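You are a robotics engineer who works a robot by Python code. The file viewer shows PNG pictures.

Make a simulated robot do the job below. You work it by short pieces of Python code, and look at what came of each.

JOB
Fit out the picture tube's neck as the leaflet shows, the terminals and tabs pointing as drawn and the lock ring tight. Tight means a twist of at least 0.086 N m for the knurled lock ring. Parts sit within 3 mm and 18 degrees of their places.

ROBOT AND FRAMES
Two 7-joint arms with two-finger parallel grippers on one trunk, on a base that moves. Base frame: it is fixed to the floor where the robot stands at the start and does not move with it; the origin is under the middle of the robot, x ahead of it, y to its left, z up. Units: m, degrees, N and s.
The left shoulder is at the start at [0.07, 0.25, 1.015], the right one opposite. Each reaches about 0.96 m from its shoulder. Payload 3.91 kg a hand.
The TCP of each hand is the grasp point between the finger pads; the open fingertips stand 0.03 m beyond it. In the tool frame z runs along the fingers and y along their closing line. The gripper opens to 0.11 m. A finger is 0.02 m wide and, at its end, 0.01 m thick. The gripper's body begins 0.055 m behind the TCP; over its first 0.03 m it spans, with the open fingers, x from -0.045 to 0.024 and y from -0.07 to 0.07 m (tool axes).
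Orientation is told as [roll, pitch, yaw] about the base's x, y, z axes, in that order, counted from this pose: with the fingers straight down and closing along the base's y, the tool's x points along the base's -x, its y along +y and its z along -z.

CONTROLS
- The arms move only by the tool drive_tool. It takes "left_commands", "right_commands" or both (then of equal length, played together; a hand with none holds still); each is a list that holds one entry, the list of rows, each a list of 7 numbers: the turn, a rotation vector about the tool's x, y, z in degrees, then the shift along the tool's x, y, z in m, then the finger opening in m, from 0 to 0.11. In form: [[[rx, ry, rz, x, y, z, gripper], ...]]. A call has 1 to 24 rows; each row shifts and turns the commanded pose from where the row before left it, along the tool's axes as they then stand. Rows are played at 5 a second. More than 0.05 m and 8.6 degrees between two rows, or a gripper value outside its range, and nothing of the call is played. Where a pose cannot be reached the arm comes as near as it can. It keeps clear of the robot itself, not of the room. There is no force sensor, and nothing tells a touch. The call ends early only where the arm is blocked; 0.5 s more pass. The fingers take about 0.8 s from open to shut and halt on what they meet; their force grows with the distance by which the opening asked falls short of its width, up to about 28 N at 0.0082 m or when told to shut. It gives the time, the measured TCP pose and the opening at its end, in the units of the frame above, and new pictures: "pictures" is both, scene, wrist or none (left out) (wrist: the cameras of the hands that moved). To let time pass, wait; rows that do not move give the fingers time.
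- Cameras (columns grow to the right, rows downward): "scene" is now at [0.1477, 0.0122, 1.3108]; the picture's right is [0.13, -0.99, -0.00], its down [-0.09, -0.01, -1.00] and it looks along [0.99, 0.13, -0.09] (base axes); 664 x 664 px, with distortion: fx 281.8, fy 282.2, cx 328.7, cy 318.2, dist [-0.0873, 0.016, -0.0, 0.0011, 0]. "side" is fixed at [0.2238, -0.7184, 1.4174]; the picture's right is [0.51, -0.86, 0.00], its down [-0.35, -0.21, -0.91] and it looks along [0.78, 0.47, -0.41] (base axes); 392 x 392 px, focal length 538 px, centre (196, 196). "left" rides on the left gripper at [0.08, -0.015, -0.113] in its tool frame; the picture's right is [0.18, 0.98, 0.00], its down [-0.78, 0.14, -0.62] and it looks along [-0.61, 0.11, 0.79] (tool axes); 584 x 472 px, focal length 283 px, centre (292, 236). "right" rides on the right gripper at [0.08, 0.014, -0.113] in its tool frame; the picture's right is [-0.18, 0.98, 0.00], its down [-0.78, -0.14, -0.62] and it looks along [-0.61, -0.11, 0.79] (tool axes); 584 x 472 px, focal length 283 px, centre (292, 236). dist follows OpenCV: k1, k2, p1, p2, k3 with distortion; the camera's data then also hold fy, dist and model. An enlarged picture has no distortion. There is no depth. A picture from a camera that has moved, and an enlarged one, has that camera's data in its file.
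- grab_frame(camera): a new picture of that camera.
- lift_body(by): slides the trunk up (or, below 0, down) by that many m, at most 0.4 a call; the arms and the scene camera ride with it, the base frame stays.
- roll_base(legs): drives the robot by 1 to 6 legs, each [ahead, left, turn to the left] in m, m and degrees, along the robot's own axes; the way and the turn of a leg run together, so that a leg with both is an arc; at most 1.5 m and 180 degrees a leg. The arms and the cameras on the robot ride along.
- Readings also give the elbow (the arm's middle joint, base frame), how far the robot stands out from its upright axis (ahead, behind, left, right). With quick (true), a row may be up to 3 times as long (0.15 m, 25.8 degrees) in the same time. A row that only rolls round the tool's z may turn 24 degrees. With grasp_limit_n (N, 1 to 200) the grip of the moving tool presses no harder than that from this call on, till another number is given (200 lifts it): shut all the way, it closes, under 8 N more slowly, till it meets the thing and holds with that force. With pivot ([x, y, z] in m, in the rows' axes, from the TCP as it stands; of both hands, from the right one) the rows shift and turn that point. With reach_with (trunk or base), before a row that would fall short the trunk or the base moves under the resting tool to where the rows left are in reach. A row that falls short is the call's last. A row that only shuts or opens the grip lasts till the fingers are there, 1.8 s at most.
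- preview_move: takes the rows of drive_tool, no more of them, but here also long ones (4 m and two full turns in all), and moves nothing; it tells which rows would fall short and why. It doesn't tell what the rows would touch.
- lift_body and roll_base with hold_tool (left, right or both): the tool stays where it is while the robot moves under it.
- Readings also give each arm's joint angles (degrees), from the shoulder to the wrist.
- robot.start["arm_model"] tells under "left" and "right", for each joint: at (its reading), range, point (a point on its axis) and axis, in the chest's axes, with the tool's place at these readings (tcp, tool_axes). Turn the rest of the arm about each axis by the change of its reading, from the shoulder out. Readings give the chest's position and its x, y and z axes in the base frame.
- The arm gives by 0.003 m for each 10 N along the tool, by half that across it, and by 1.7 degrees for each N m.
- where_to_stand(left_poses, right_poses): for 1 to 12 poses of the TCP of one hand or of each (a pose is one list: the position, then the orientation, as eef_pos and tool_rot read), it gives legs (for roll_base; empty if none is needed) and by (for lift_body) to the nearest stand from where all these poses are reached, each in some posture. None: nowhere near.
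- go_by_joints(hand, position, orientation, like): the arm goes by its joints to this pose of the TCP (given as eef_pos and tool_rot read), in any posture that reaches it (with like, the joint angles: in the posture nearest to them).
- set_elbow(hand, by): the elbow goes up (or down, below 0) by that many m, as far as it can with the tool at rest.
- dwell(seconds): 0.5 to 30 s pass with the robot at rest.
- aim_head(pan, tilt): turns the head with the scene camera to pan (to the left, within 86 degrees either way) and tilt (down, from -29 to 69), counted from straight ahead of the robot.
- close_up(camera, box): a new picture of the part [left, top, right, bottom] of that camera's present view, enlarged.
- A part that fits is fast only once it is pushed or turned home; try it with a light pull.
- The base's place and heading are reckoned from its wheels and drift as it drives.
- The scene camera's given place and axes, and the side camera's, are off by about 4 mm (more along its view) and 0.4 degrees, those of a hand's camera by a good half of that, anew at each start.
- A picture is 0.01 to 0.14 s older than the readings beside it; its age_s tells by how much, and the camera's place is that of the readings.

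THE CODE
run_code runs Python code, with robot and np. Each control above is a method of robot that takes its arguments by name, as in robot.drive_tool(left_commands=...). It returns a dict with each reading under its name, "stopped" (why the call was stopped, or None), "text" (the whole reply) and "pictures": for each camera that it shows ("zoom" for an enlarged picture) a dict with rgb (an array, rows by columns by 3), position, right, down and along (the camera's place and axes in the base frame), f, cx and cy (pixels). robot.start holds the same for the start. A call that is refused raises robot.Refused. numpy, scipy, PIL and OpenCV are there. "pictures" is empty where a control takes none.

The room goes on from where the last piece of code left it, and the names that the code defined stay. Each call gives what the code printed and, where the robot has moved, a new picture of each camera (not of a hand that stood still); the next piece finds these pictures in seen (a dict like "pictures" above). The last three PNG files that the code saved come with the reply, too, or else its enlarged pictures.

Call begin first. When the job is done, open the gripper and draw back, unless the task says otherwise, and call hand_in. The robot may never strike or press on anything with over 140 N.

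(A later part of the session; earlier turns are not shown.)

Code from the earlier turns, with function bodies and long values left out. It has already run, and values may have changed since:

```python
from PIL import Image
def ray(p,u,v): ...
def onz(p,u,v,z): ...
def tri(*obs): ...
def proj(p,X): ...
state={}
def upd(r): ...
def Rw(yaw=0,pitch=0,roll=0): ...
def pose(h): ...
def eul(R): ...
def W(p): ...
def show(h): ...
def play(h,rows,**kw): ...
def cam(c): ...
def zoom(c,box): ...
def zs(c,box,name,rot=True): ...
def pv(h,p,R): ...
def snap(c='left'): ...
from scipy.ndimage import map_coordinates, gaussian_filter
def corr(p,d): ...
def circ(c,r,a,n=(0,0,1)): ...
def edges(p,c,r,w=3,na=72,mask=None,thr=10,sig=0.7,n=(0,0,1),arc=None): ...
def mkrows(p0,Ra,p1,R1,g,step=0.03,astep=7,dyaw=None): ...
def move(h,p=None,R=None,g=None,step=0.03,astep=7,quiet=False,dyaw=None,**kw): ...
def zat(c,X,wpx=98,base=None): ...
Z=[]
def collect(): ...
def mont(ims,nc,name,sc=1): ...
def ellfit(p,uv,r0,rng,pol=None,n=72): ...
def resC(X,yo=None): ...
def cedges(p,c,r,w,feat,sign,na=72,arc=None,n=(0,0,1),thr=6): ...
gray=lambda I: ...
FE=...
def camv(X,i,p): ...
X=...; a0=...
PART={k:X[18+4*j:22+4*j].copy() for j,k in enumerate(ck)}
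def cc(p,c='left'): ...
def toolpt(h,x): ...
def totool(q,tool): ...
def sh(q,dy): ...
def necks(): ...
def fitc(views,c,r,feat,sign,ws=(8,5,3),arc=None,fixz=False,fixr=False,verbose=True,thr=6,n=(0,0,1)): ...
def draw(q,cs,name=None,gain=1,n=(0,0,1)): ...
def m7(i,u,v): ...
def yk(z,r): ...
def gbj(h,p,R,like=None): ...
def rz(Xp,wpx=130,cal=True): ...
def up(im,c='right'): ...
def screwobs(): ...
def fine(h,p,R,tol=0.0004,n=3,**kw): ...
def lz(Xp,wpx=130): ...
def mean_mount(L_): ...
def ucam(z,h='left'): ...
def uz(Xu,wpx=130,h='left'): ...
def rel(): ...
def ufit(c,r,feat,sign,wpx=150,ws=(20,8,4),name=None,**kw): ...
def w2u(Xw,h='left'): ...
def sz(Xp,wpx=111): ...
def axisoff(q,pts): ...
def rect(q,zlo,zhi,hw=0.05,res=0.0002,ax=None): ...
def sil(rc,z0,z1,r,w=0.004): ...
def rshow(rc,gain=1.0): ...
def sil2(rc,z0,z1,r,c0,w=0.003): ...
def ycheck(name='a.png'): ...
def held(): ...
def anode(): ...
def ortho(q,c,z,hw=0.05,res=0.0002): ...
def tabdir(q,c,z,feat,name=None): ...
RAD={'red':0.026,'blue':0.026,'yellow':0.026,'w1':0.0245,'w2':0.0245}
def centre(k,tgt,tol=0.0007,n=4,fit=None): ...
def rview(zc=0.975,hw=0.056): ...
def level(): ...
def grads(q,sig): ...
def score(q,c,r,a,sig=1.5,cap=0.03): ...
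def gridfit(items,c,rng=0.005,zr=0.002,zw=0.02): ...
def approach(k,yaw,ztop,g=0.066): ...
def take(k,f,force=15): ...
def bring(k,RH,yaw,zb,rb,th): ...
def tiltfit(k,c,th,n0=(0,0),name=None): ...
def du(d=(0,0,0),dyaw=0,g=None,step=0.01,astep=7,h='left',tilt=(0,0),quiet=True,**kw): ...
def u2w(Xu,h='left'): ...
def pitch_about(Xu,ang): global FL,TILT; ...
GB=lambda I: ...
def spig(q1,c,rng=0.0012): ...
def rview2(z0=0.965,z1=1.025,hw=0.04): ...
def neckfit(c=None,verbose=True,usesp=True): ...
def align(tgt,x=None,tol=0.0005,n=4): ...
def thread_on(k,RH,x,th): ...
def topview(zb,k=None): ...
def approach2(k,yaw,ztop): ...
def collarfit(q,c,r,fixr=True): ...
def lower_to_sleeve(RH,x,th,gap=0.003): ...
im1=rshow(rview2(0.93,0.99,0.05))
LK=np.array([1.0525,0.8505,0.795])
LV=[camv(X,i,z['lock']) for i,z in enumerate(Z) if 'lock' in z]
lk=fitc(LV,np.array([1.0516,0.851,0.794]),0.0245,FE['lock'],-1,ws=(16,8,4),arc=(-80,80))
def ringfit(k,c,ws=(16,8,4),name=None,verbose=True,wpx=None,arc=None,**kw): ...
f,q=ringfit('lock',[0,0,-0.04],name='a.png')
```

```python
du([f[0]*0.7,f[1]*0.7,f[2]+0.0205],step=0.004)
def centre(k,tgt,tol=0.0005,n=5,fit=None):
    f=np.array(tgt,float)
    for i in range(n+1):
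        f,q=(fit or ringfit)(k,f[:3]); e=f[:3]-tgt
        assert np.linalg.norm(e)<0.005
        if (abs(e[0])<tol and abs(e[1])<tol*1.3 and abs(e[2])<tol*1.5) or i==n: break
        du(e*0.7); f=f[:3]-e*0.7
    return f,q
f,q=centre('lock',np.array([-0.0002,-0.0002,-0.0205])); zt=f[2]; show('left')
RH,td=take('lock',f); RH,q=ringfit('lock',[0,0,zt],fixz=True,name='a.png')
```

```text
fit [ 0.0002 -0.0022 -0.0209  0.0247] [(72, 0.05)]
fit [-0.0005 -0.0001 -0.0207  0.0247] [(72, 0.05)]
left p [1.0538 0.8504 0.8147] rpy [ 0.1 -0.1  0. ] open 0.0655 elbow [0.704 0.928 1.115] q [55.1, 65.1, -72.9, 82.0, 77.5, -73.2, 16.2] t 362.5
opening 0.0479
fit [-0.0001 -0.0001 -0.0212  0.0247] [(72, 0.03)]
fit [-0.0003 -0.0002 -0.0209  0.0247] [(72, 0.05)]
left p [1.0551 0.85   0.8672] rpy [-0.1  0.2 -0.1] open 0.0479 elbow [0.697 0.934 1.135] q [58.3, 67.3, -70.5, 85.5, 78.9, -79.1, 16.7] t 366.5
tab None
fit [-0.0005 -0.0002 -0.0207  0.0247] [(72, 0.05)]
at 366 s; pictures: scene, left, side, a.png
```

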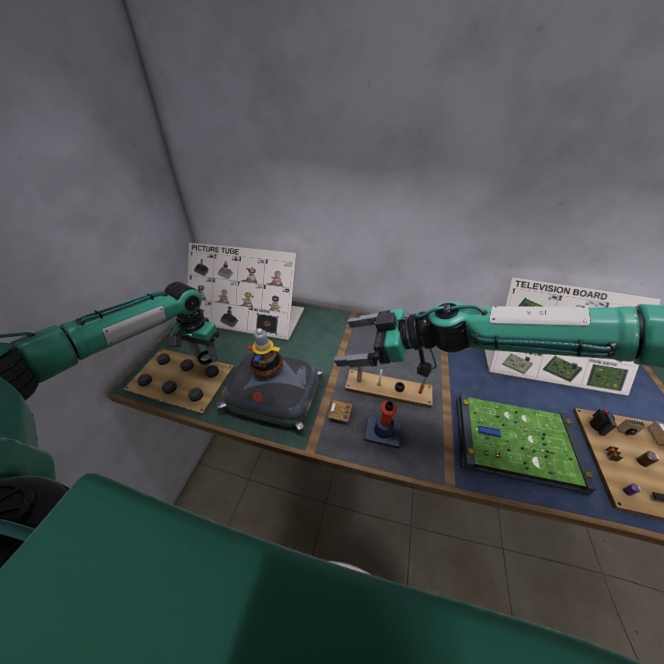

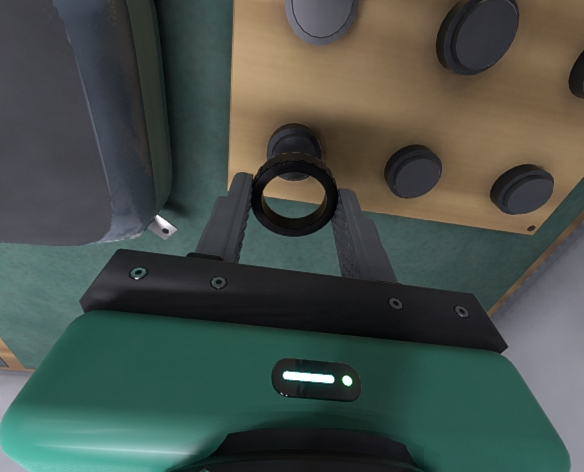

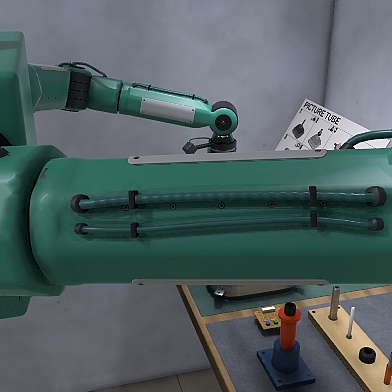

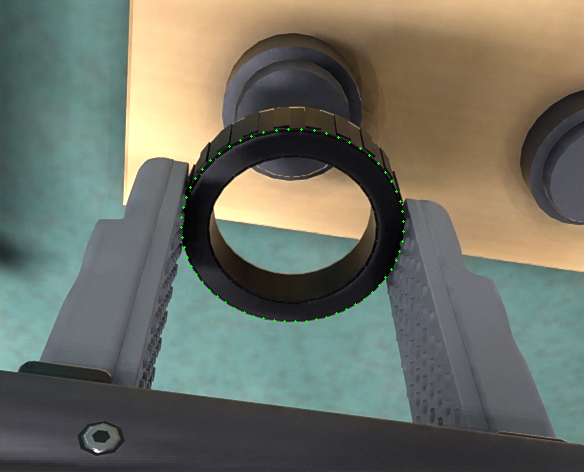

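```python
AX=np.array([1.0402,0.6355])
move('left',[1.04,0.85,1.08],Rw(30),step=0.025)
move('left',[*AX,1.08],Rw(90.6),step=0.025)
du([0,0,-0.02],tilt=level()*0.8,step=0.005); show('left')
x,ims=neckfit(); RH[0]=0.0001
x=lower_to_sleeve(RH,x,0.012); print(level())
```

```text
left p [1.0385 0.8515 1.0779] rpy [ 0.1 -0.5 30.2] open 0.0479 elbow [0.686 0.947 1.19 ] q [74.2, 72.1, -61.8, 93.4, 85.2, -103.0, 49.2] t 368.6
left p [1.0387 0.6357 1.0814] rpy [ 0.1  0.1 90.5] open 0.0479 elbow [0.787 0.895 1.176] q [78.6, 55.7, -66.3, 107.3, 87.8, -105.2, 139.9] t 370.9
left p [1.0392 0.6328 1.0604] rpy [ 0.1  0.1 90.3] open 0.0479 elbow [0.784 0.895 1.165] q [76.6, 55.6, -66.9, 107.5, 86.2, -103.4, 139.8] t 372.0
collar [  3.11  -0.7  -44.39] 59 spigot [  2.41  -0.9  -44.39] 0.97 readings [  2.8  -1.1 -44.4]
collar [  0.66   0.04 -36.9 ] 59 spigot [  0.66   0.04 -36.9 ] 1 readings [ -0.4  -1.1 -36.9]
left p [1.0408 0.6363 1.0123] rpy [ 0.1  0.1 90.3] open 0.0479 elbow [0.779 0.895 1.15 ] q [72.0, 56.2, -68.5, 107.4, 82.3, -98.9, 138.7] t 375.1
collar [0.71 0.49 3.7 ] 56 spigot [0.31 0.39 3.7 ] 0.95 readings [-0.8  0.6  3.7]
collar [0.23 0.7  3.7 ] 57 spigot [-0.27  0.6   3.7 ] 0.91 readings [-1.2  0.8  3.7]
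collar [-0.21 -0.09  4.3 ] 58 spigot [-0.81 -0.19  4.3 ] 0.92 readings [-2.1 -1.4  4.3]
[-0.1 -0.1]
at 376 s; pictures: scene, left, side, a.png
```

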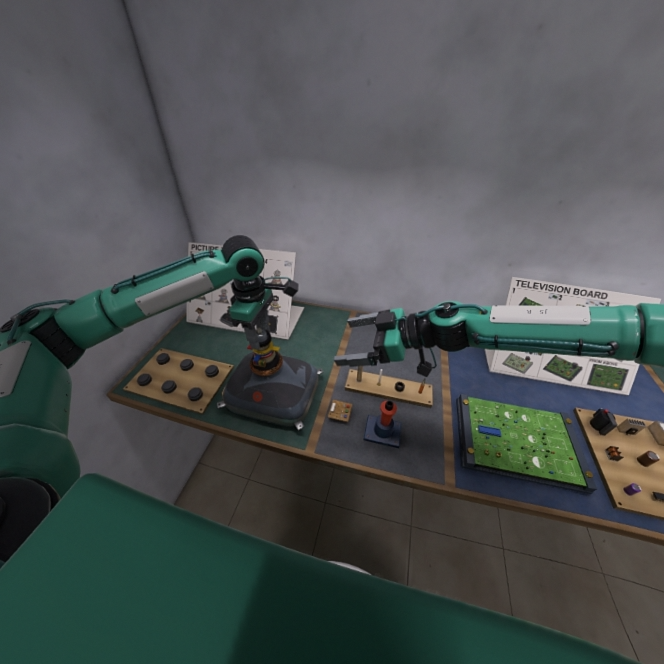

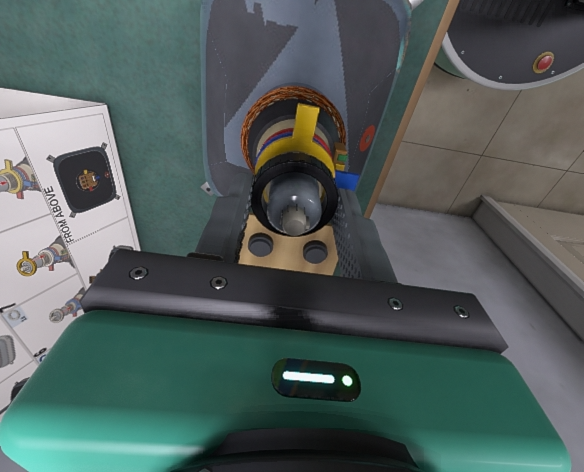

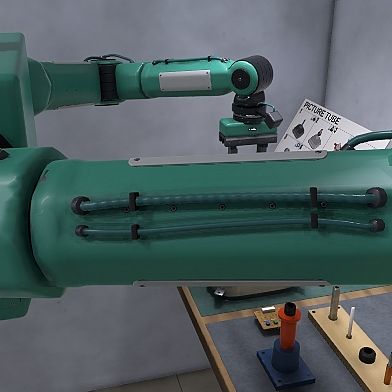

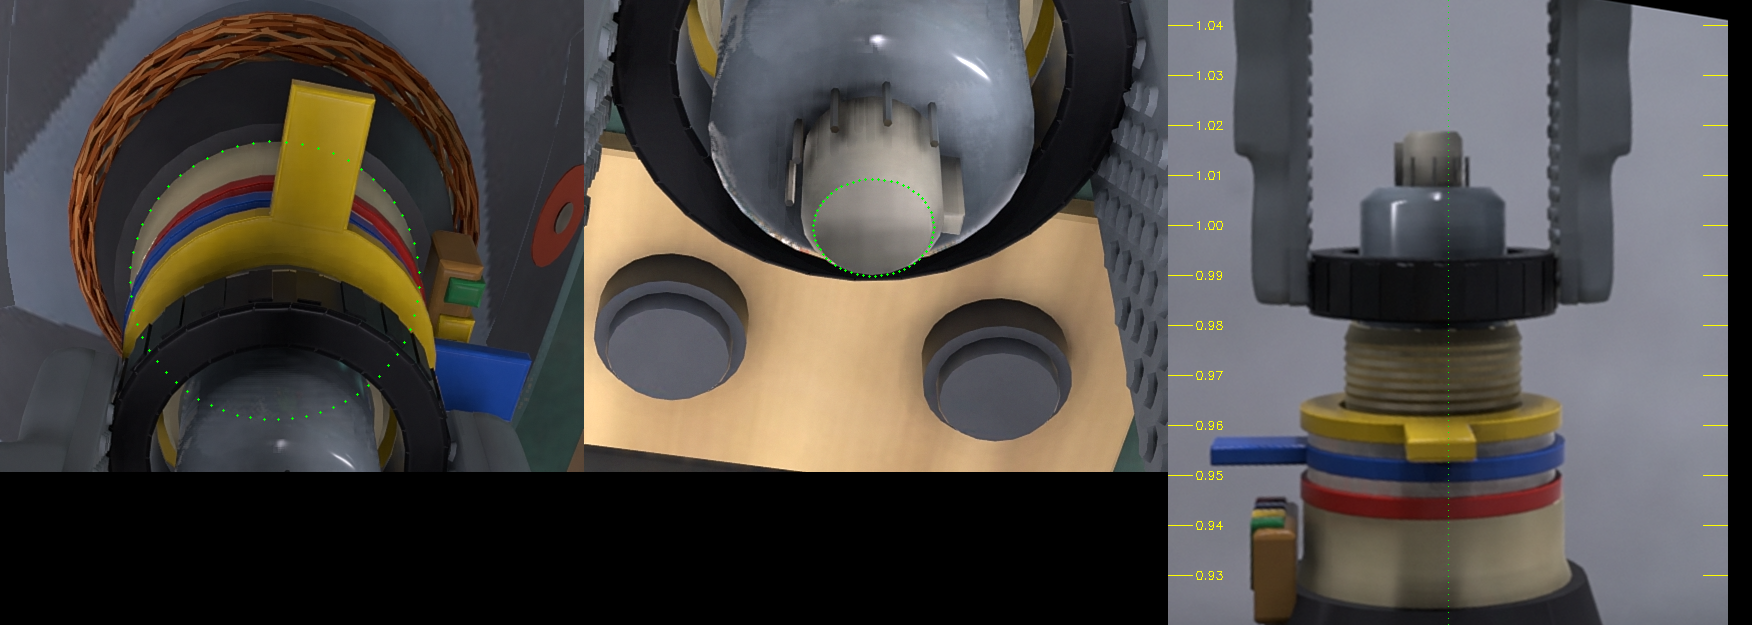

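```python
def gauge():
    rc=rview2(0.955,1.025,0.04); I=rc['im'].astype(float); g=gaussian_filter(I.mean(2),1); zs,xs=rc['zs'],rc['xs']
    # blue/grey background vs spigot top, and ring's top edge against the neck
    m=(xs>-0.006)&(xs<0.0); col=g[:,m].mean(1); d=np.gradient(col)
    k=np.where((zs>1.014)&(zs<1.023))[0]; rb=gaussian_filter((I[...,0]-I[...,2])[:,m].mean(1),1.5); sp=zs[k[np.argmax(np.gradient(rb)[k])]]
    dark=np.where((col<0.55*np.median(g[:60,:40]))&(col<38)&(zs<1.0))[0]
    return round((zs[dark[0]]-sp)*1000,1),round((zs[dark[-1]]-sp)*1000,1),rc
zc=pose('left')[0][2]; print(gauge()[:2])
for i in range(9):
    du([0,0,-0.002],step=0.001); zc-=0.002; p,R=pose('left'); a,b,rc=gauge(); print(round(zc,4),p,eul(R).round(1),a,b)
    if i==0: a0,z0=a,zc
    if (a-a0)/1000-(zc-z0)>0.0022: break
mont([rshow(rc),uz(RH[:3],200)['rgb']],2,'a.png')
```

```text
(np.float64(-25.6), np.float64(-56.9))
1.0097 [1.0401 0.6371 1.0107] [ 0.1  0.2 90.5] -26.8 -56.9
1.0077 [1.0394 0.6377 1.0088] [ 0.1  0.2 90.2] -29.1 -57.0
1.0057 [1.0394 0.6364 1.0052] [ 0.1  0.1 90.4] -31.7 -57.0
1.0037 [1.0391 0.6366 1.0052] [ 0.1  0.1 90.4] -33.2 -57.0
1.0017 [1.0388 0.6377 1.0023] [ 0.1  0.1 90.3] -35.0 -57.0
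0.9997 [1.0388 0.6364 1.0007] [ 0.1  0.1 90.4] -36.5 -57.1
0.9977 [1.0402 0.6359 0.9996] [ 0.   0.1 90.4] -39.2 -57.0
0.9957 [1.0402 0.6359 0.9996] [-0.2  0.1 90.4] -39.3 -57.1
0.9937 [1.0402 0.6358 0.9996] [-0.2  0.1 90.4] -39.3 -57.1
at 382 s; pictures: scene, left, side, a.png
```

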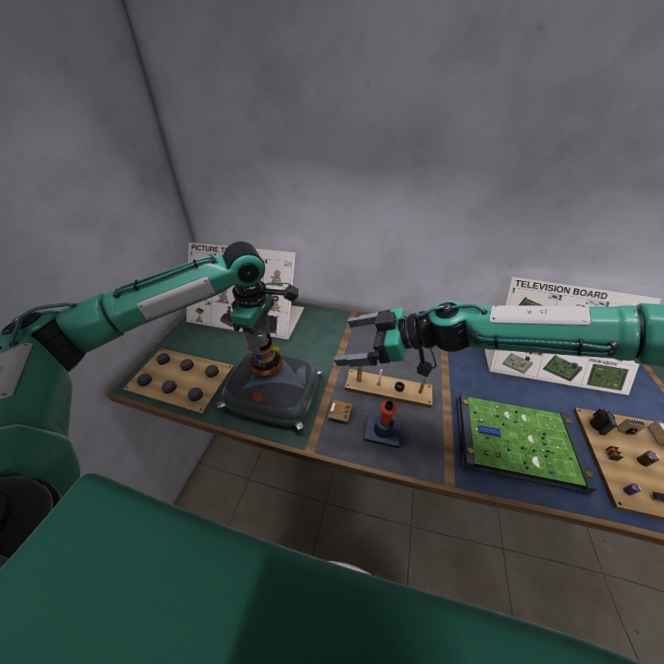

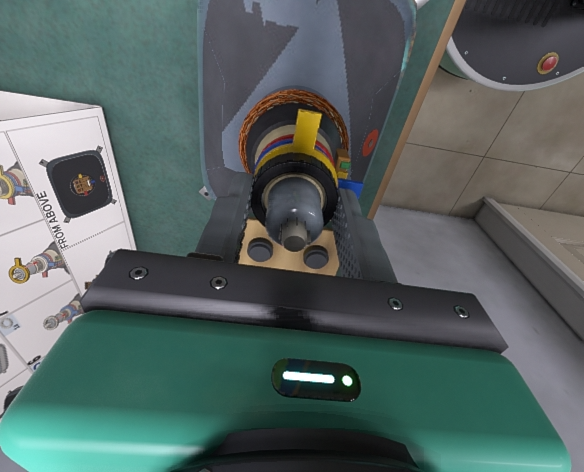

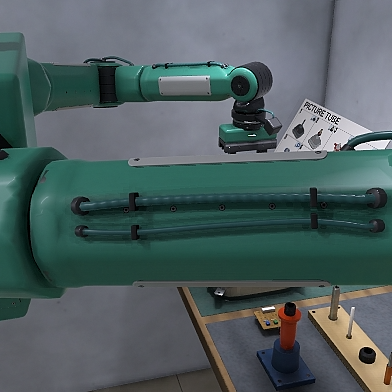

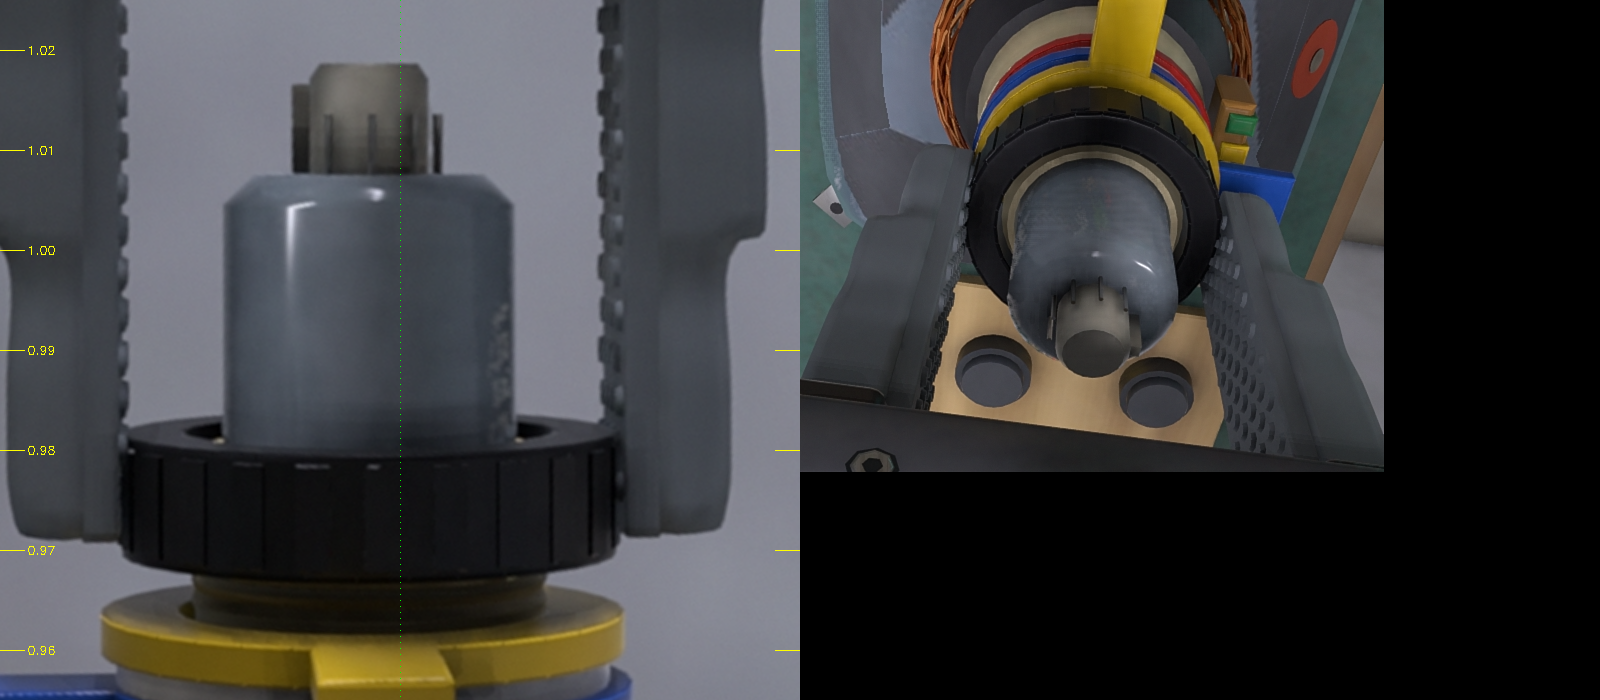

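```python
du([0,0,0.0022],step=0.001); print(gauge()[:2])
ims=[]
for i in range(2):
    du([0,0,-0.0005],dyaw=-90,astep=7.5); show('left'); a,b,rc=gauge(); print(a,b); ims.append(rshow(rview()))
mont(ims+[uz(RH[:3],260)['rgb']],3,'a.png')
```

```text
(np.float64(-39.2), np.float64(-57.1))
left p [1.0403 0.6352 0.9989] rpy [-0.3 -0.1  0.8] open 0.0477 elbow [0.777 0.897 1.156] q [72.3, 56.7, -71.6, 107.3, 81.7, -95.7, 49.0] t 385.7
-52.1 -58.4
left p [1.0402 0.6347 0.9983] rpy [ -0.1  -0.4 -89.4] open 0.0477 elbow [0.774 0.9   1.164] q [76.0, 57.3, -75.6, 107.5, 83.8, -94.3, -40.8] t 388.4
-40.4 -57.0
at 388 s; pictures: scene, left, side, a.png
```

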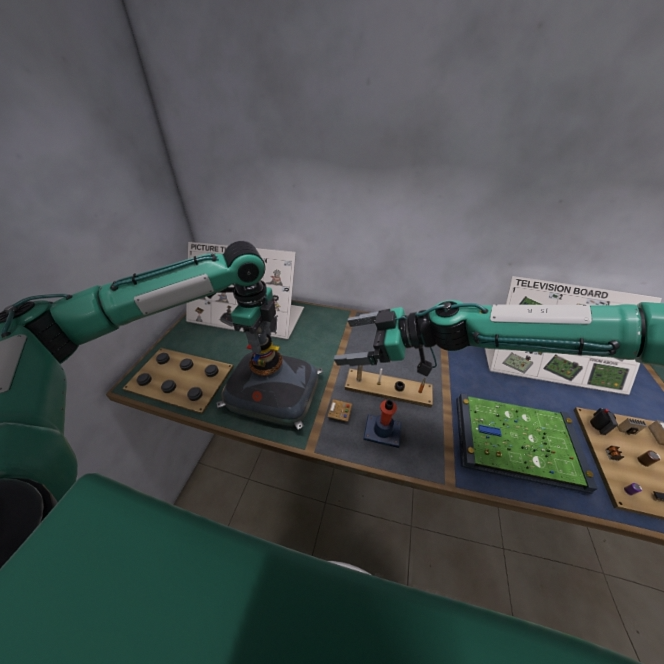

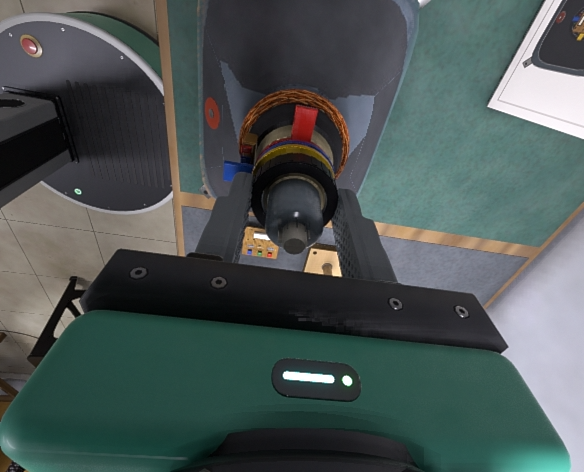

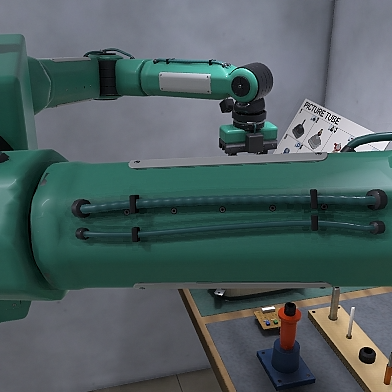

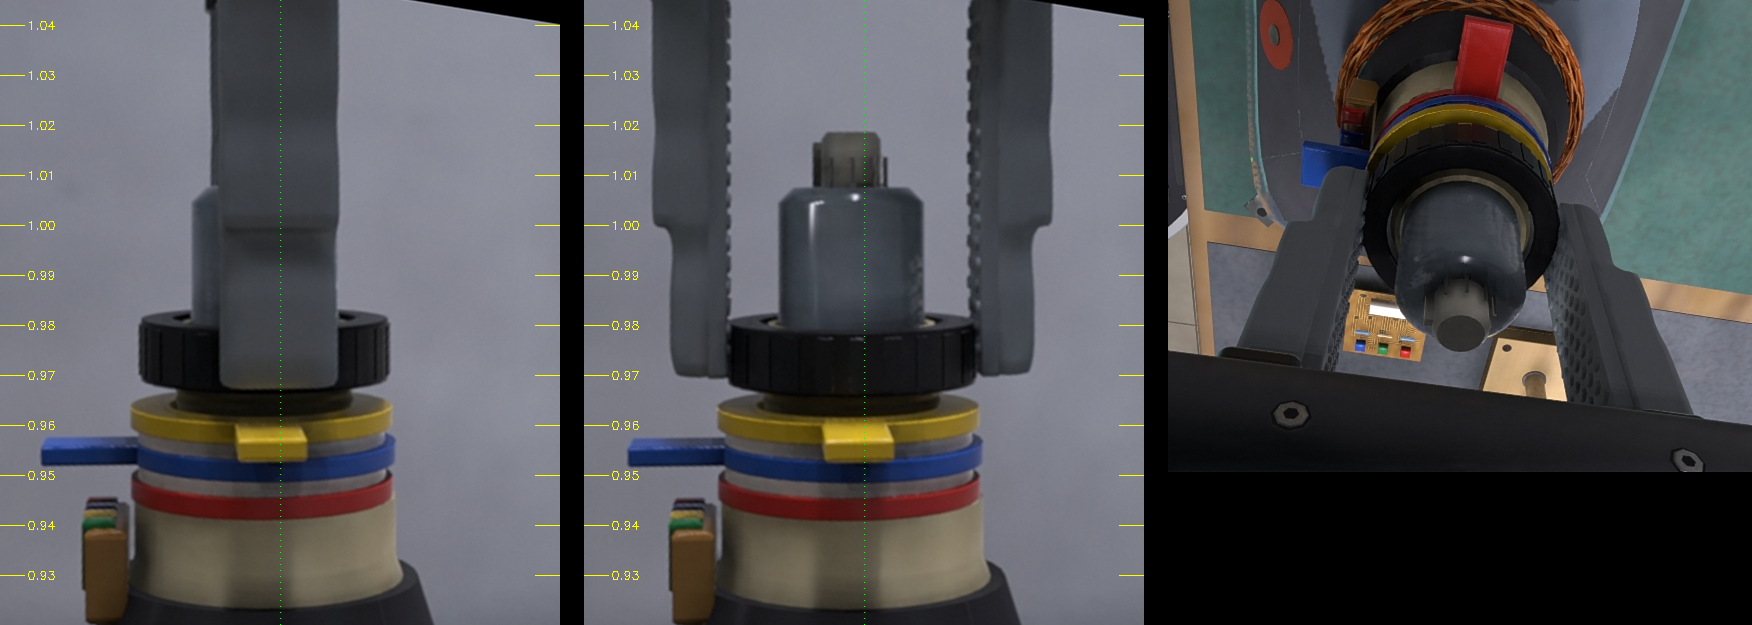

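```python
du([0,0,-0.0005],dyaw=-90,astep=7.5); show('left')
du([0,0,0.0015]); du(g=0.054); du(g=0.064); du([0,0,0.003])
du(dyaw=270,astep=18); show('left')
a,b,rc=gauge(); print(a,b)
x,ims=neckfit(); mont([rshow(rc)]+ims[:1],2,'a.png')
```

```text
left p [1.0397 0.6362 0.9977] rpy [   0.2   -0.3 -179.3] open 0.0477 elbow [0.774 0.898 1.169] q [78.4, 57.6, -78.5, 107.5, 84.7, -93.3, -130.6] t 391.1
left p [1.039  0.6357 1.0013] rpy [ 0.3  0.2 90.7] open 0.0636 elbow [0.776 0.898 1.15 ] q [72.8, 56.7, -70.6, 107.6, 82.6, -97.3, 139.1] t 397.1
-40.7 -56.8
collar [-0.13 -0.7  14.71] 57 spigot [-0.53 -1.   14.71] 0.99 readings [-0.2 -1.1 14.7]
at 397 s; pictures: scene, left, side, a.png
```

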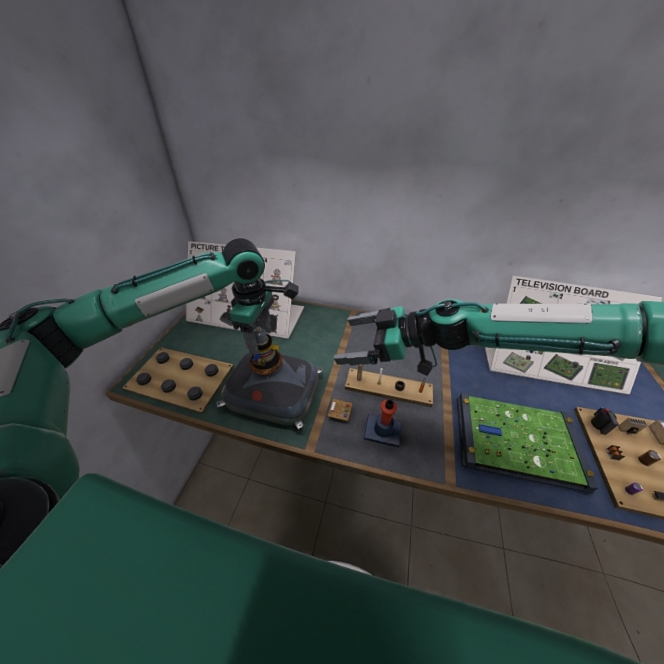

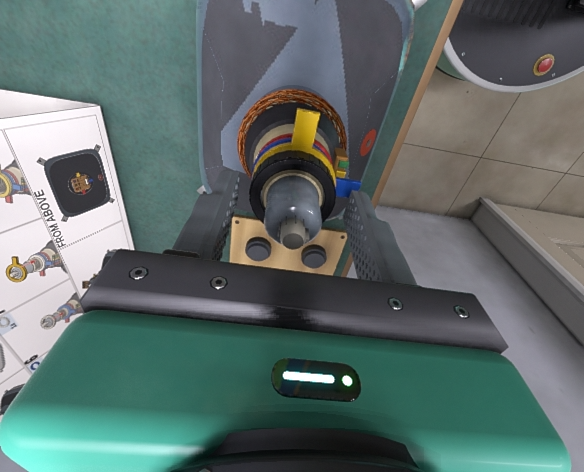

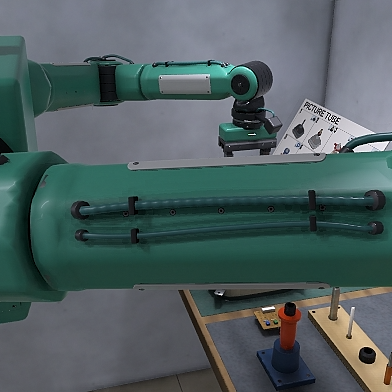

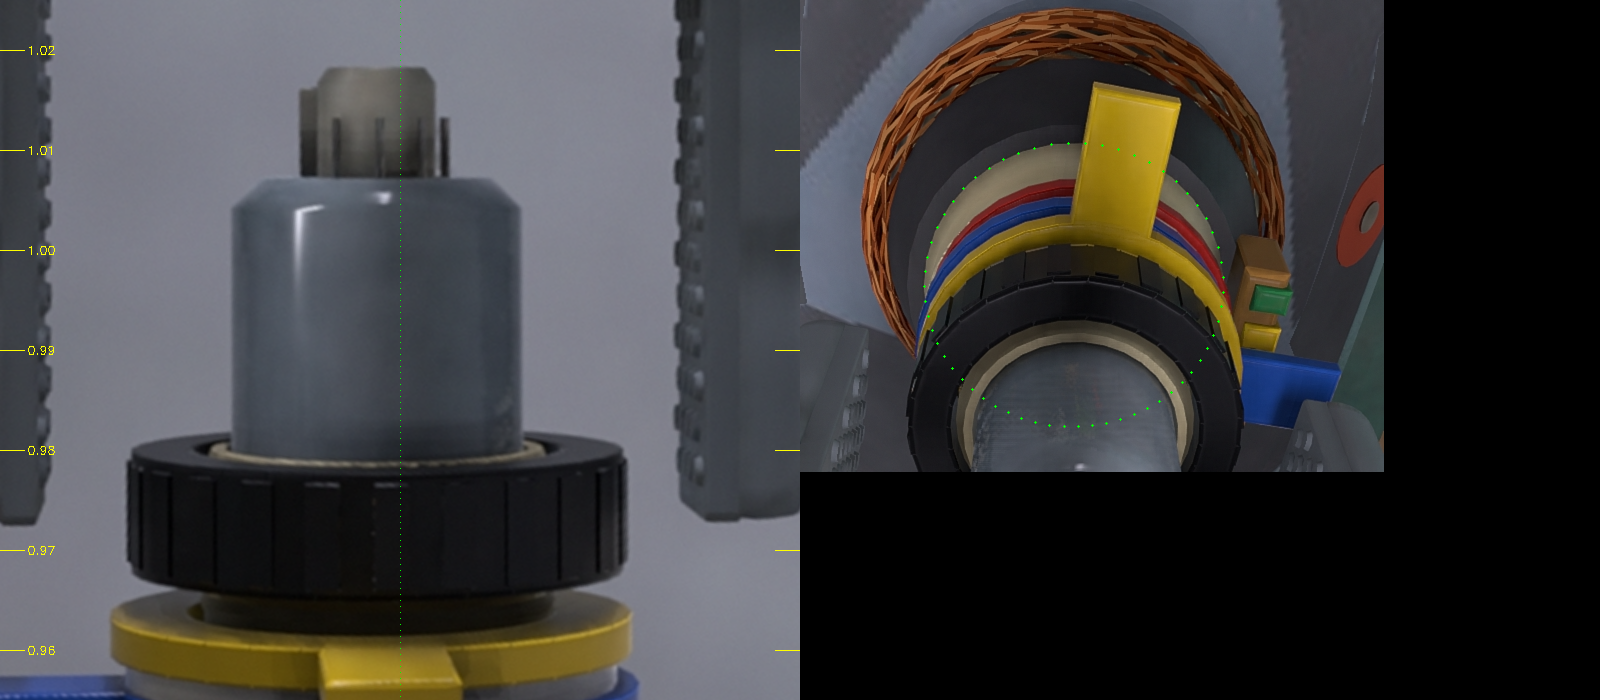

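```python
def stroke(force,ang=270,chunks=3,back=True):
    x,ims=neckfit(verbose=False); e=x[:2]-[0.0003,-0.0001]
    du([*(e*0.6),-0.003],step=0.0015)
    x,ims=align(np.array([0.0003,-0.0001]),tol=0.0006,n=3)
    du(g=0.054); du(g=0,grasp_limit_n=force); print('open',state['left_opening'])
    mid=None
    for i in range(chunks):
        du([0,0,-0.002*ang/chunks/360],dyaw=-ang/chunks,astep=7.5); show('left')
        if i==1: mid=rshow(rview())
    if back:
        du(g=0.054); du(g=0.064); du([0,0,0.003]); du(dyaw=ang,astep=18)
    a,b,rc=gauge(); print('gauge',a)
    return mid,rshow(rview())
i1=stroke(8); i2=stroke(8)
mont([*i1,*i2],4,'a.png',0.8)
```

```text
collar [-0.74 -0.86 18.7 ] 57 spigot [-2.04 -1.06 18.7 ] 0.99 readings [-0.4 -0.2 18.7]
collar [-0.42  0.7  17.39] 55 spigot [-0.62  0.6  17.39] 1.0 readings [-1.   1.3 17.4]
collar [-0.33  0.73 17.19] 55 spigot [-0.53  0.63 17.19] 1.0 readings [-1.   1.2 17.2]
collar [ 0.66 -0.55 17.51] 57 spigot [ 0.06 -0.75 17.51] 1.0 readings [ 0.8 -0.9 17.5]
open 0.0481
left p [1.0397 0.6352 0.9982] rpy [0.2 0.4 0.7] open 0.0481 elbow [0.778 0.896 1.155] q [74.1, 56.7, -73.4, 107.4, 82.6, -95.9, 49.4] t 404.0
left p [1.0395 0.6366 0.9978] rpy [ -0.    0.2 -89.5] open 0.0481 elbow [0.778 0.898 1.162] q [76.7, 57.3, -76.3, 107.8, 83.5, -94.4, -40.5] t 406.8
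left p [1.0397 0.6342 0.9972] rpy [  -0.2    0.1 -179.4] open 0.0485 elbow [0.779 0.898 1.169] q [76.7, 57.2, -77.0, 107.7, 83.3, -93.8, -130.4] t 409.5
gauge -42.3
collar [ 1.62 -0.35 16.4 ] 57 spigot [ 1.42 -0.45 16.4 ] 1.0 readings [ 0.8 -0.  16.4]
collar [ 1.06 -0.21 16.6 ] 57 spigot [ 0.86 -0.31 16.6 ] 1.0 readings [ 0.3  0.1 16.6]
collar [-0.2  -0.02 17.3 ] 57 spigot [-0.6  -0.12 17.3 ] 1.0 readings [-0.8 -1.  17.3]
open 0.048
left p [1.0418 0.6341 0.9987] rpy [-0.2  0.   0.5] open 0.048 elbow [0.777 0.898 1.153] q [72.5, 56.7, -71.5, 107.3, 81.9, -96.1, 48.7] t 421.1
left p [1.0398 0.6349 0.9995] rpy [ -0.2  -0.4 -89.4] open 0.0484 elbow [0.776 0.899 1.157] q [74.0, 57.0, -73.4, 107.3, 82.9, -95.1, -41.0] t 423.8
left p [1.0409 0.6352 0.9977] rpy [   0.4   -0.2 -179.7] open 0.0485 elbow [0.778 0.902 1.169] q [76.9, 57.5, -77.1, 107.4, 84.0, -93.5, -131.2] t 426.6
gauge -43.9
at 432 s; pictures: scene, side, a.png
```

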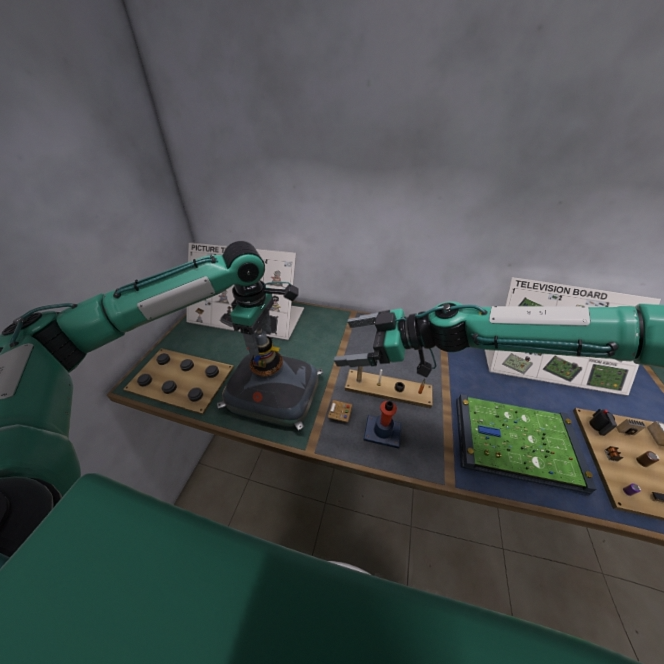

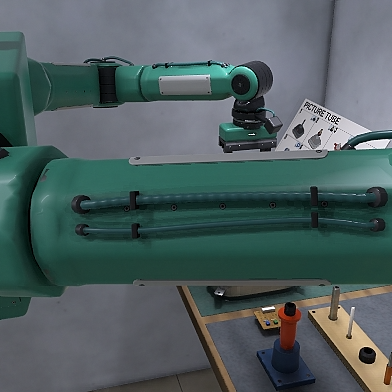

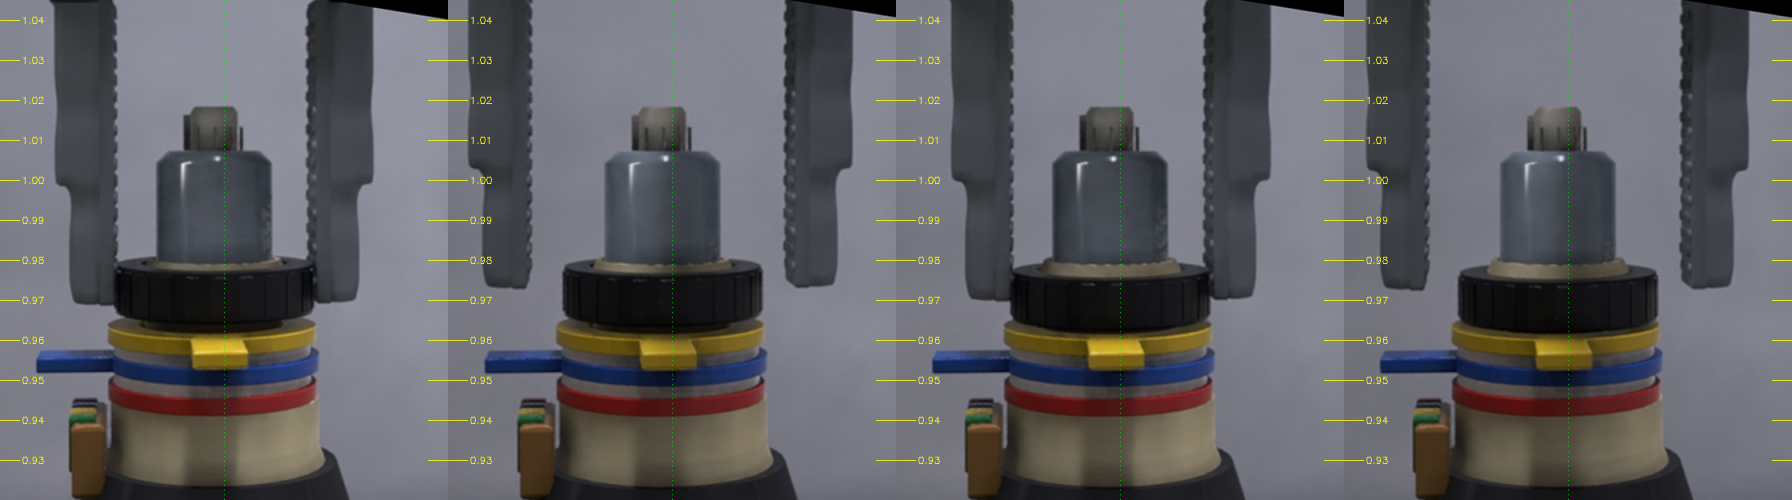

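```python
du([0,0,-0.005],step=0.0015); x,ims=align(np.array([0.0003,-0.0001]),tol=0.0006,n=3)
du(g=0.054); du(g=0,grasp_limit_n=5); print('open',state['left_opening'])
def ytab():
    rc=rview2(0.935,0.995,0.05); I=rc['im'].astype(float); zs,xs=rc['zs'],rc['xs']
    Y=(I[...,1]-I[...,2]); m=(zs>0.9530)&(zs<0.9548); pr=Y[m].mean(0); k=np.where(pr>0.5*pr.max())[0]
    nk=sil2(rc,0.988,0.994,0.0145,-0.003)[0]
    return round((xs[k[0]]+xs[k[-1]])/2*1000-nk,2),round((xs[k[-1]]-xs[k[0]])*1000,1),rc
def unwrap():
    p,R=pose('left'); zt=0.9740-p[2]; q=uz([-0.012,0,zt-0.004],140)
    a=np.radians(np.arange(120,240,0.1)); rows=[]
    for dz in np.linspace(-0.001,-0.011,40):
        uv=proj(q,circ([0,0,zt+dz],0.025,a)); rows.append(np.stack([map_coordinates(q['rgb'][...,k].astype(float),[uv[:,1]-.5,uv[:,0]-.5],order=1) for k in range(3)],1))
    return np.clip(np.array(rows)*3.5,0,255).astype(np.uint8),q
U=[];T_=[]
print(ytab()[:2]); U.append(unwrap()[0])
for i in range(2):
    du([0,0,-0.0005],dyaw=-90,astep=7.5); show('left'); a,w,rc=ytab(); print(a,w); U.append(unwrap()[0])
print(gauge()[:2])
Image.fromarray(np.vstack(U)).save('b.png'); Image.fromarray(rshow(rc,1.5)).save('a.png')
```

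```text
collar [-1.44 -0.71 19.1 ] 56 spigot [-2.04 -0.91 19.1 ] 1.0 readings [-2.2  0.  19.1]
collar [ 0.14 -0.14 19.  ] 55 spigot [ 0.24 -0.24 19.  ] 1.0 readings [-0.5  0.1 19. ]
open 0.0481
(np.float64(1.63), np.float64(13.6))
left p [1.041  0.6352 0.9958] rpy [-0.1  0.   0.6] open 0.0483 elbow [0.775 0.899 1.154] q [73.2, 56.7, -72.5, 107.3, 82.1, -95.7, 49.0] t 438.0
1.71 13.6
left p [1.0402 0.6349 0.9962] rpy [ -0.4  -0.3 -89.3] open 0.0483 elbow [0.78  0.898 1.16 ] q [73.9, 56.8, -73.8, 107.1, 82.6, -95.0, -41.1] t 440.7
1.71 13.6
(np.float64(-43.2), np.float64(-57.4))
at 441 s; pictures: scene, left, side, b.png, a.png
```

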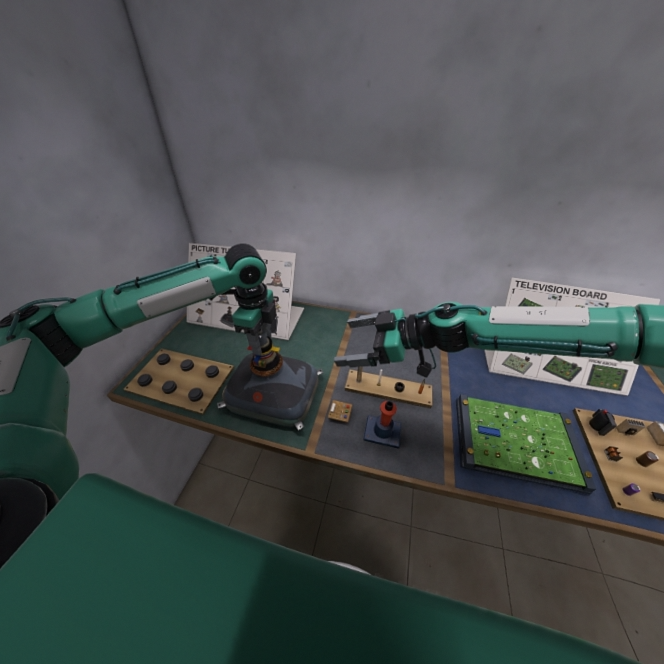

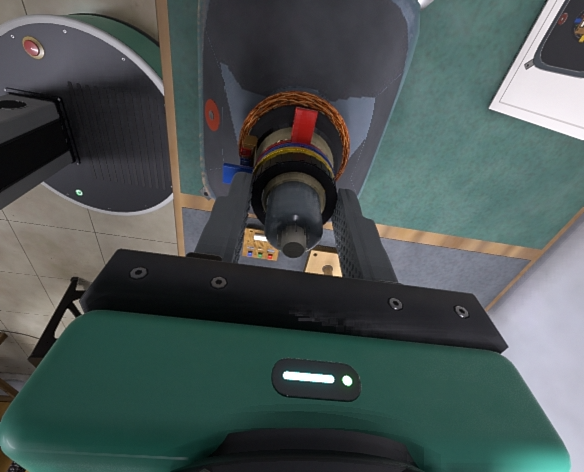

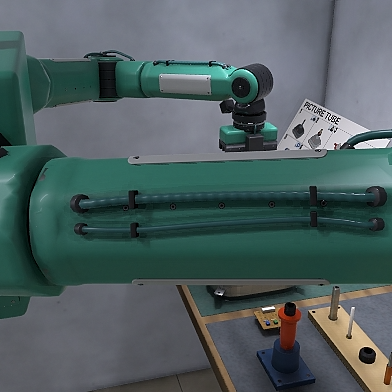

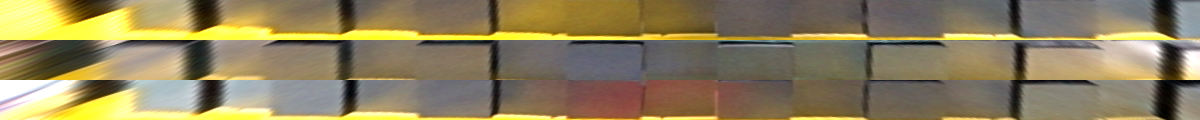

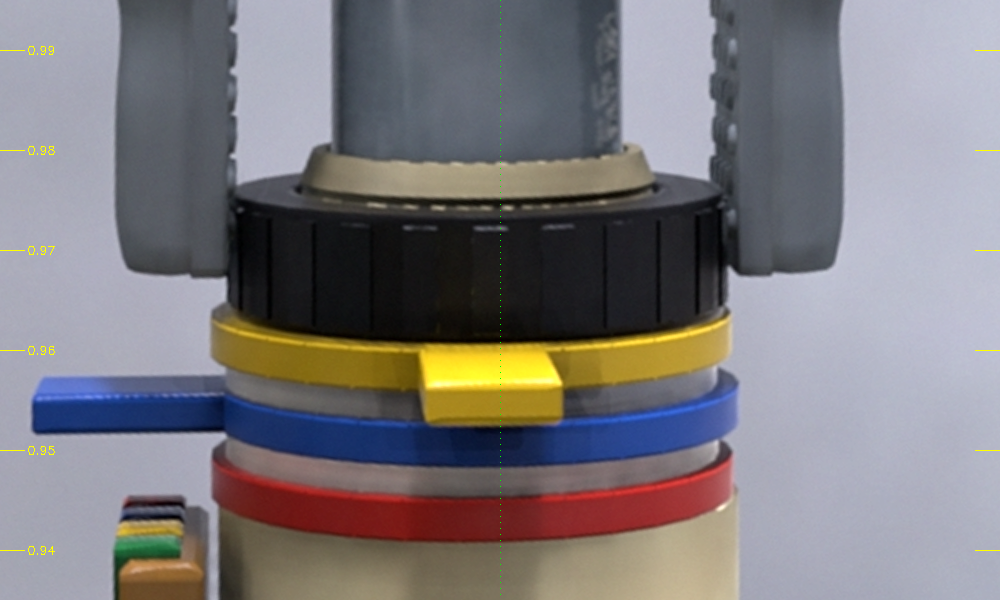

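```python
def phase(u):
    g=np.log(u[12:28].astype(float).mean((0,2))+10); g=g-gaussian_filter(g,25); d=np.maximum(-g,0); a=np.arange(120,240,0.1)
    out=[]
    for lo,hi in((142,172),(202,232)):
        m=(a>=lo)&(a<hi); out.append(np.degrees(np.angle((d[m]**2*np.exp(2j*np.pi*a[m]/15)).sum()))/360*15)
    return np.array(out)
def wrap15(d): return (d+7.5)%15-7.5
print([phase(u).round(1) for u in U])
ph=phase(U[-1]); slip=0; t0=1.71
for i in range(19):
    du([0,0,-0.00003],dyaw=-6); u,q=unwrap(); U.append(u); p2=phase(u); ds=wrap15(p2-ph).mean(); ph=p2; slip+=ds; a,w,rc=ytab()
    print(i,eul(pose('left')[1]).round(1),'slip',round(ds,1),round(slip,1),'tab',a,w,state['left_opening'])
    if abs(slip)>4 or abs(a-t0)>1.2: break
Image.fromarray(np.vstack(U[-10:])).save('b.png'); Image.fromarray(rshow(rc,1.5)).save('a.png')
```

```text
[array([ 4.5, -3.5]), array([ 4.5, -3.1]), array([ 4.8, -3.5])]
0 [ -0.3  -0.3 -95.4] slip 0.0 0.0 tab 1.7 13.5 0.0483
1 [  -0.2   -0.3 -101.1] slip -0.1 -0.1 tab 1.61 13.5 0.0483
2 [  -0.3    0.1 -107.5] slip 0.2 0.1 tab 1.6 13.4 0.0483
3 [  -0.5   -0.3 -113.2] slip 0.1 0.3 tab 1.56 13.3 0.0483
4 [  -0.3   -0.5 -119.3] slip 0.2 0.4 tab 2.59 13.2 0.0483
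5 [  -0.2   -0.4 -125.1] slip 0.5 0.9 tab 0.27 13.5 0.0483
at 444 s; pictures: scene, left, side, b.png, a.png
```

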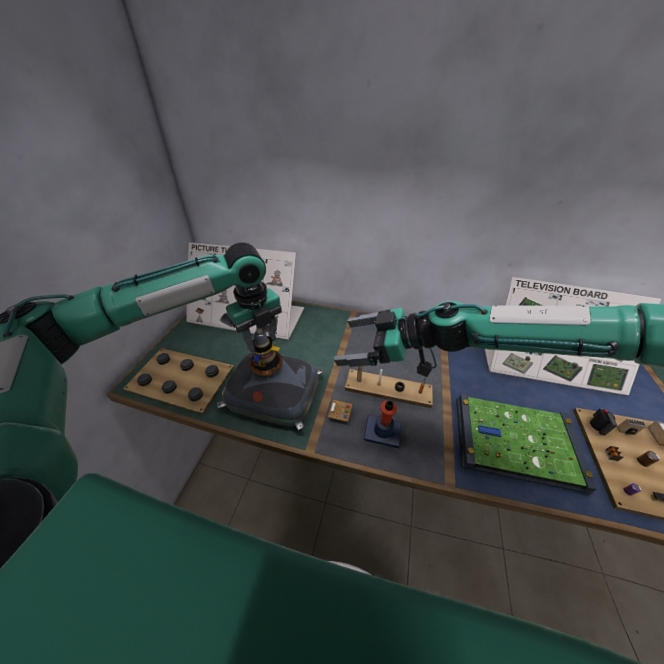

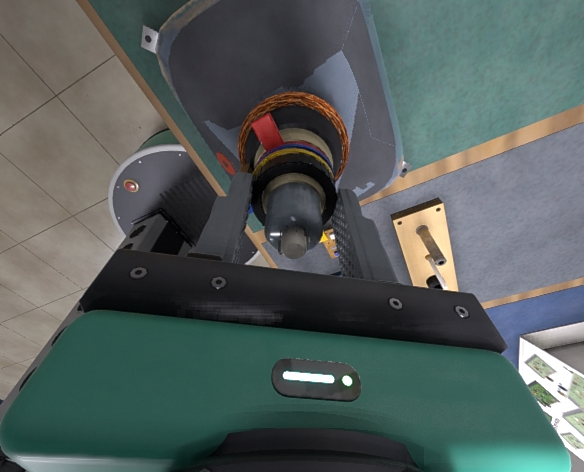

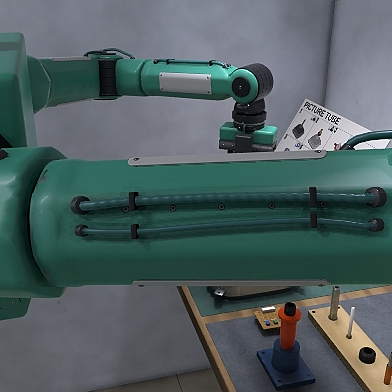

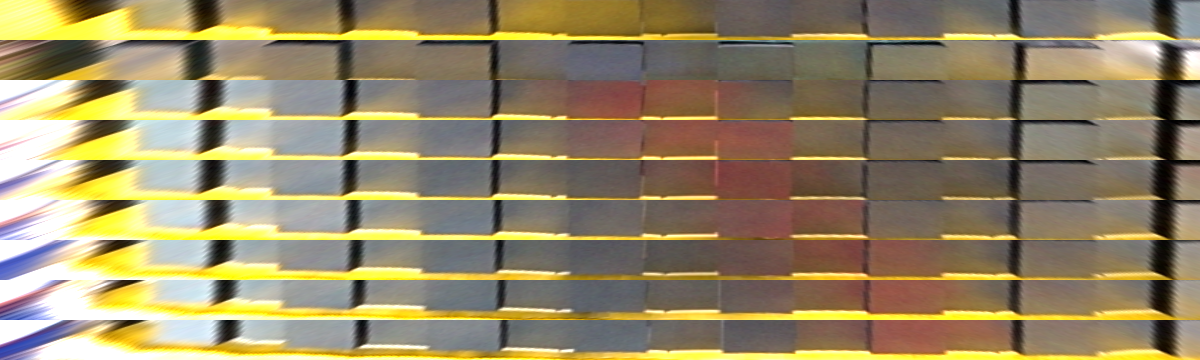

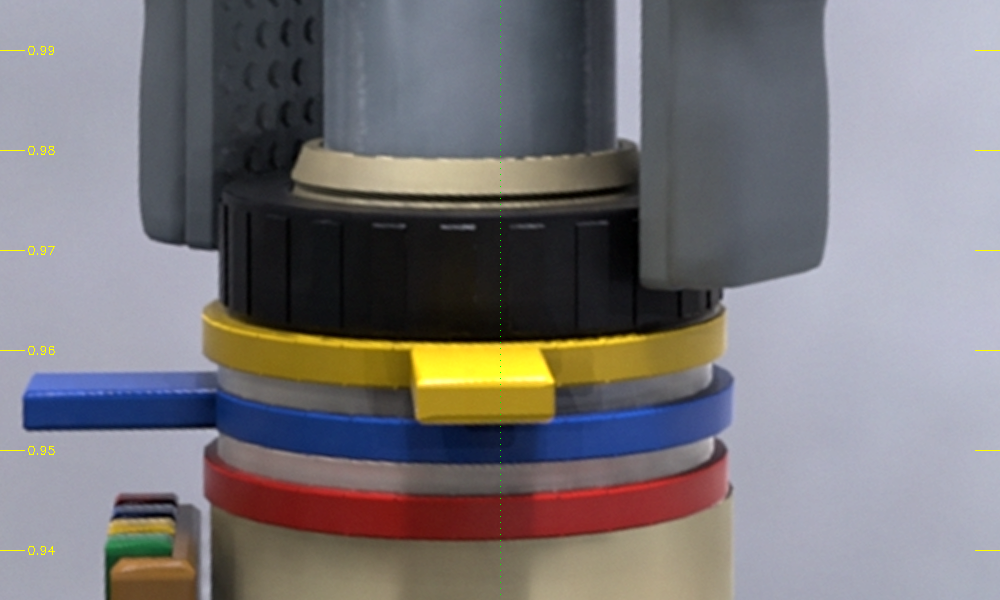

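```python
def ytab():
    rc=rview2(0.935,0.995,0.05); I=rc['im'].astype(float); zs,xs=rc['zs'],rc['xs']
    Y=(I[...,1]-I[...,2]); m=(zs>0.9530)&(zs<0.9548); pr=Y[m].mean(0); k=np.where(pr>0.5*pr.max())[0]
    Rr=(I[...,0]-I[...,1]); m=(zs>0.9455)&(zs<0.9475); pr=Rr[m].mean(0)*(abs(xs+0.003)<0.029); kr=np.where(pr>0.3*pr.max())[0]
    return round(((xs[k[0]]+xs[k[-1]])-(xs[kr[0]]+xs[kr[-1]]))/2*1000,2),round((xs[k[-1]]-xs[k[0]])*1000,1),rc
t0=ytab()[0]; print(t0)
for i in range(13):
    du([0,0,-0.00003],dyaw=-6); u,q=unwrap(); U.append(u); p2=phase(u); ds=wrap15(p2-ph).mean(); ph=p2; slip+=ds; a,w,rc=ytab()
    print(i,eul(pose('left')[1]).round(1),'slip',round(ds,1),round(slip,1),'tab',a,w,state['left_opening'])
    if abs(slip)>6 or abs(a-t0)>1.2: break
Image.fromarray(np.vstack(U[-10:])).save('b.png'); Image.fromarray(rshow(rc,1.5)).save('a.png')
```

```text
1.8
0 [   0.1   -0.1 -131.5] slip 0.2 1.1 tab 1.45 13.4 0.0483
1 [   0.    -0.2 -137.4] slip 0.1 1.2 tab 1.25 13.7 0.0483
2 [   0.    -0.3 -143.1] slip -0.1 1.2 tab 1.0 13.7 0.048
3 [  -0.1   -0.4 -149.4] slip 0.1 1.3 tab 0.65 13.8 0.048
4 [   0.     0.  -155.4] slip 0.2 1.4 tab 0.2 13.7 0.048
at 447 s; pictures: scene, left, side, b.png, a.png
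```

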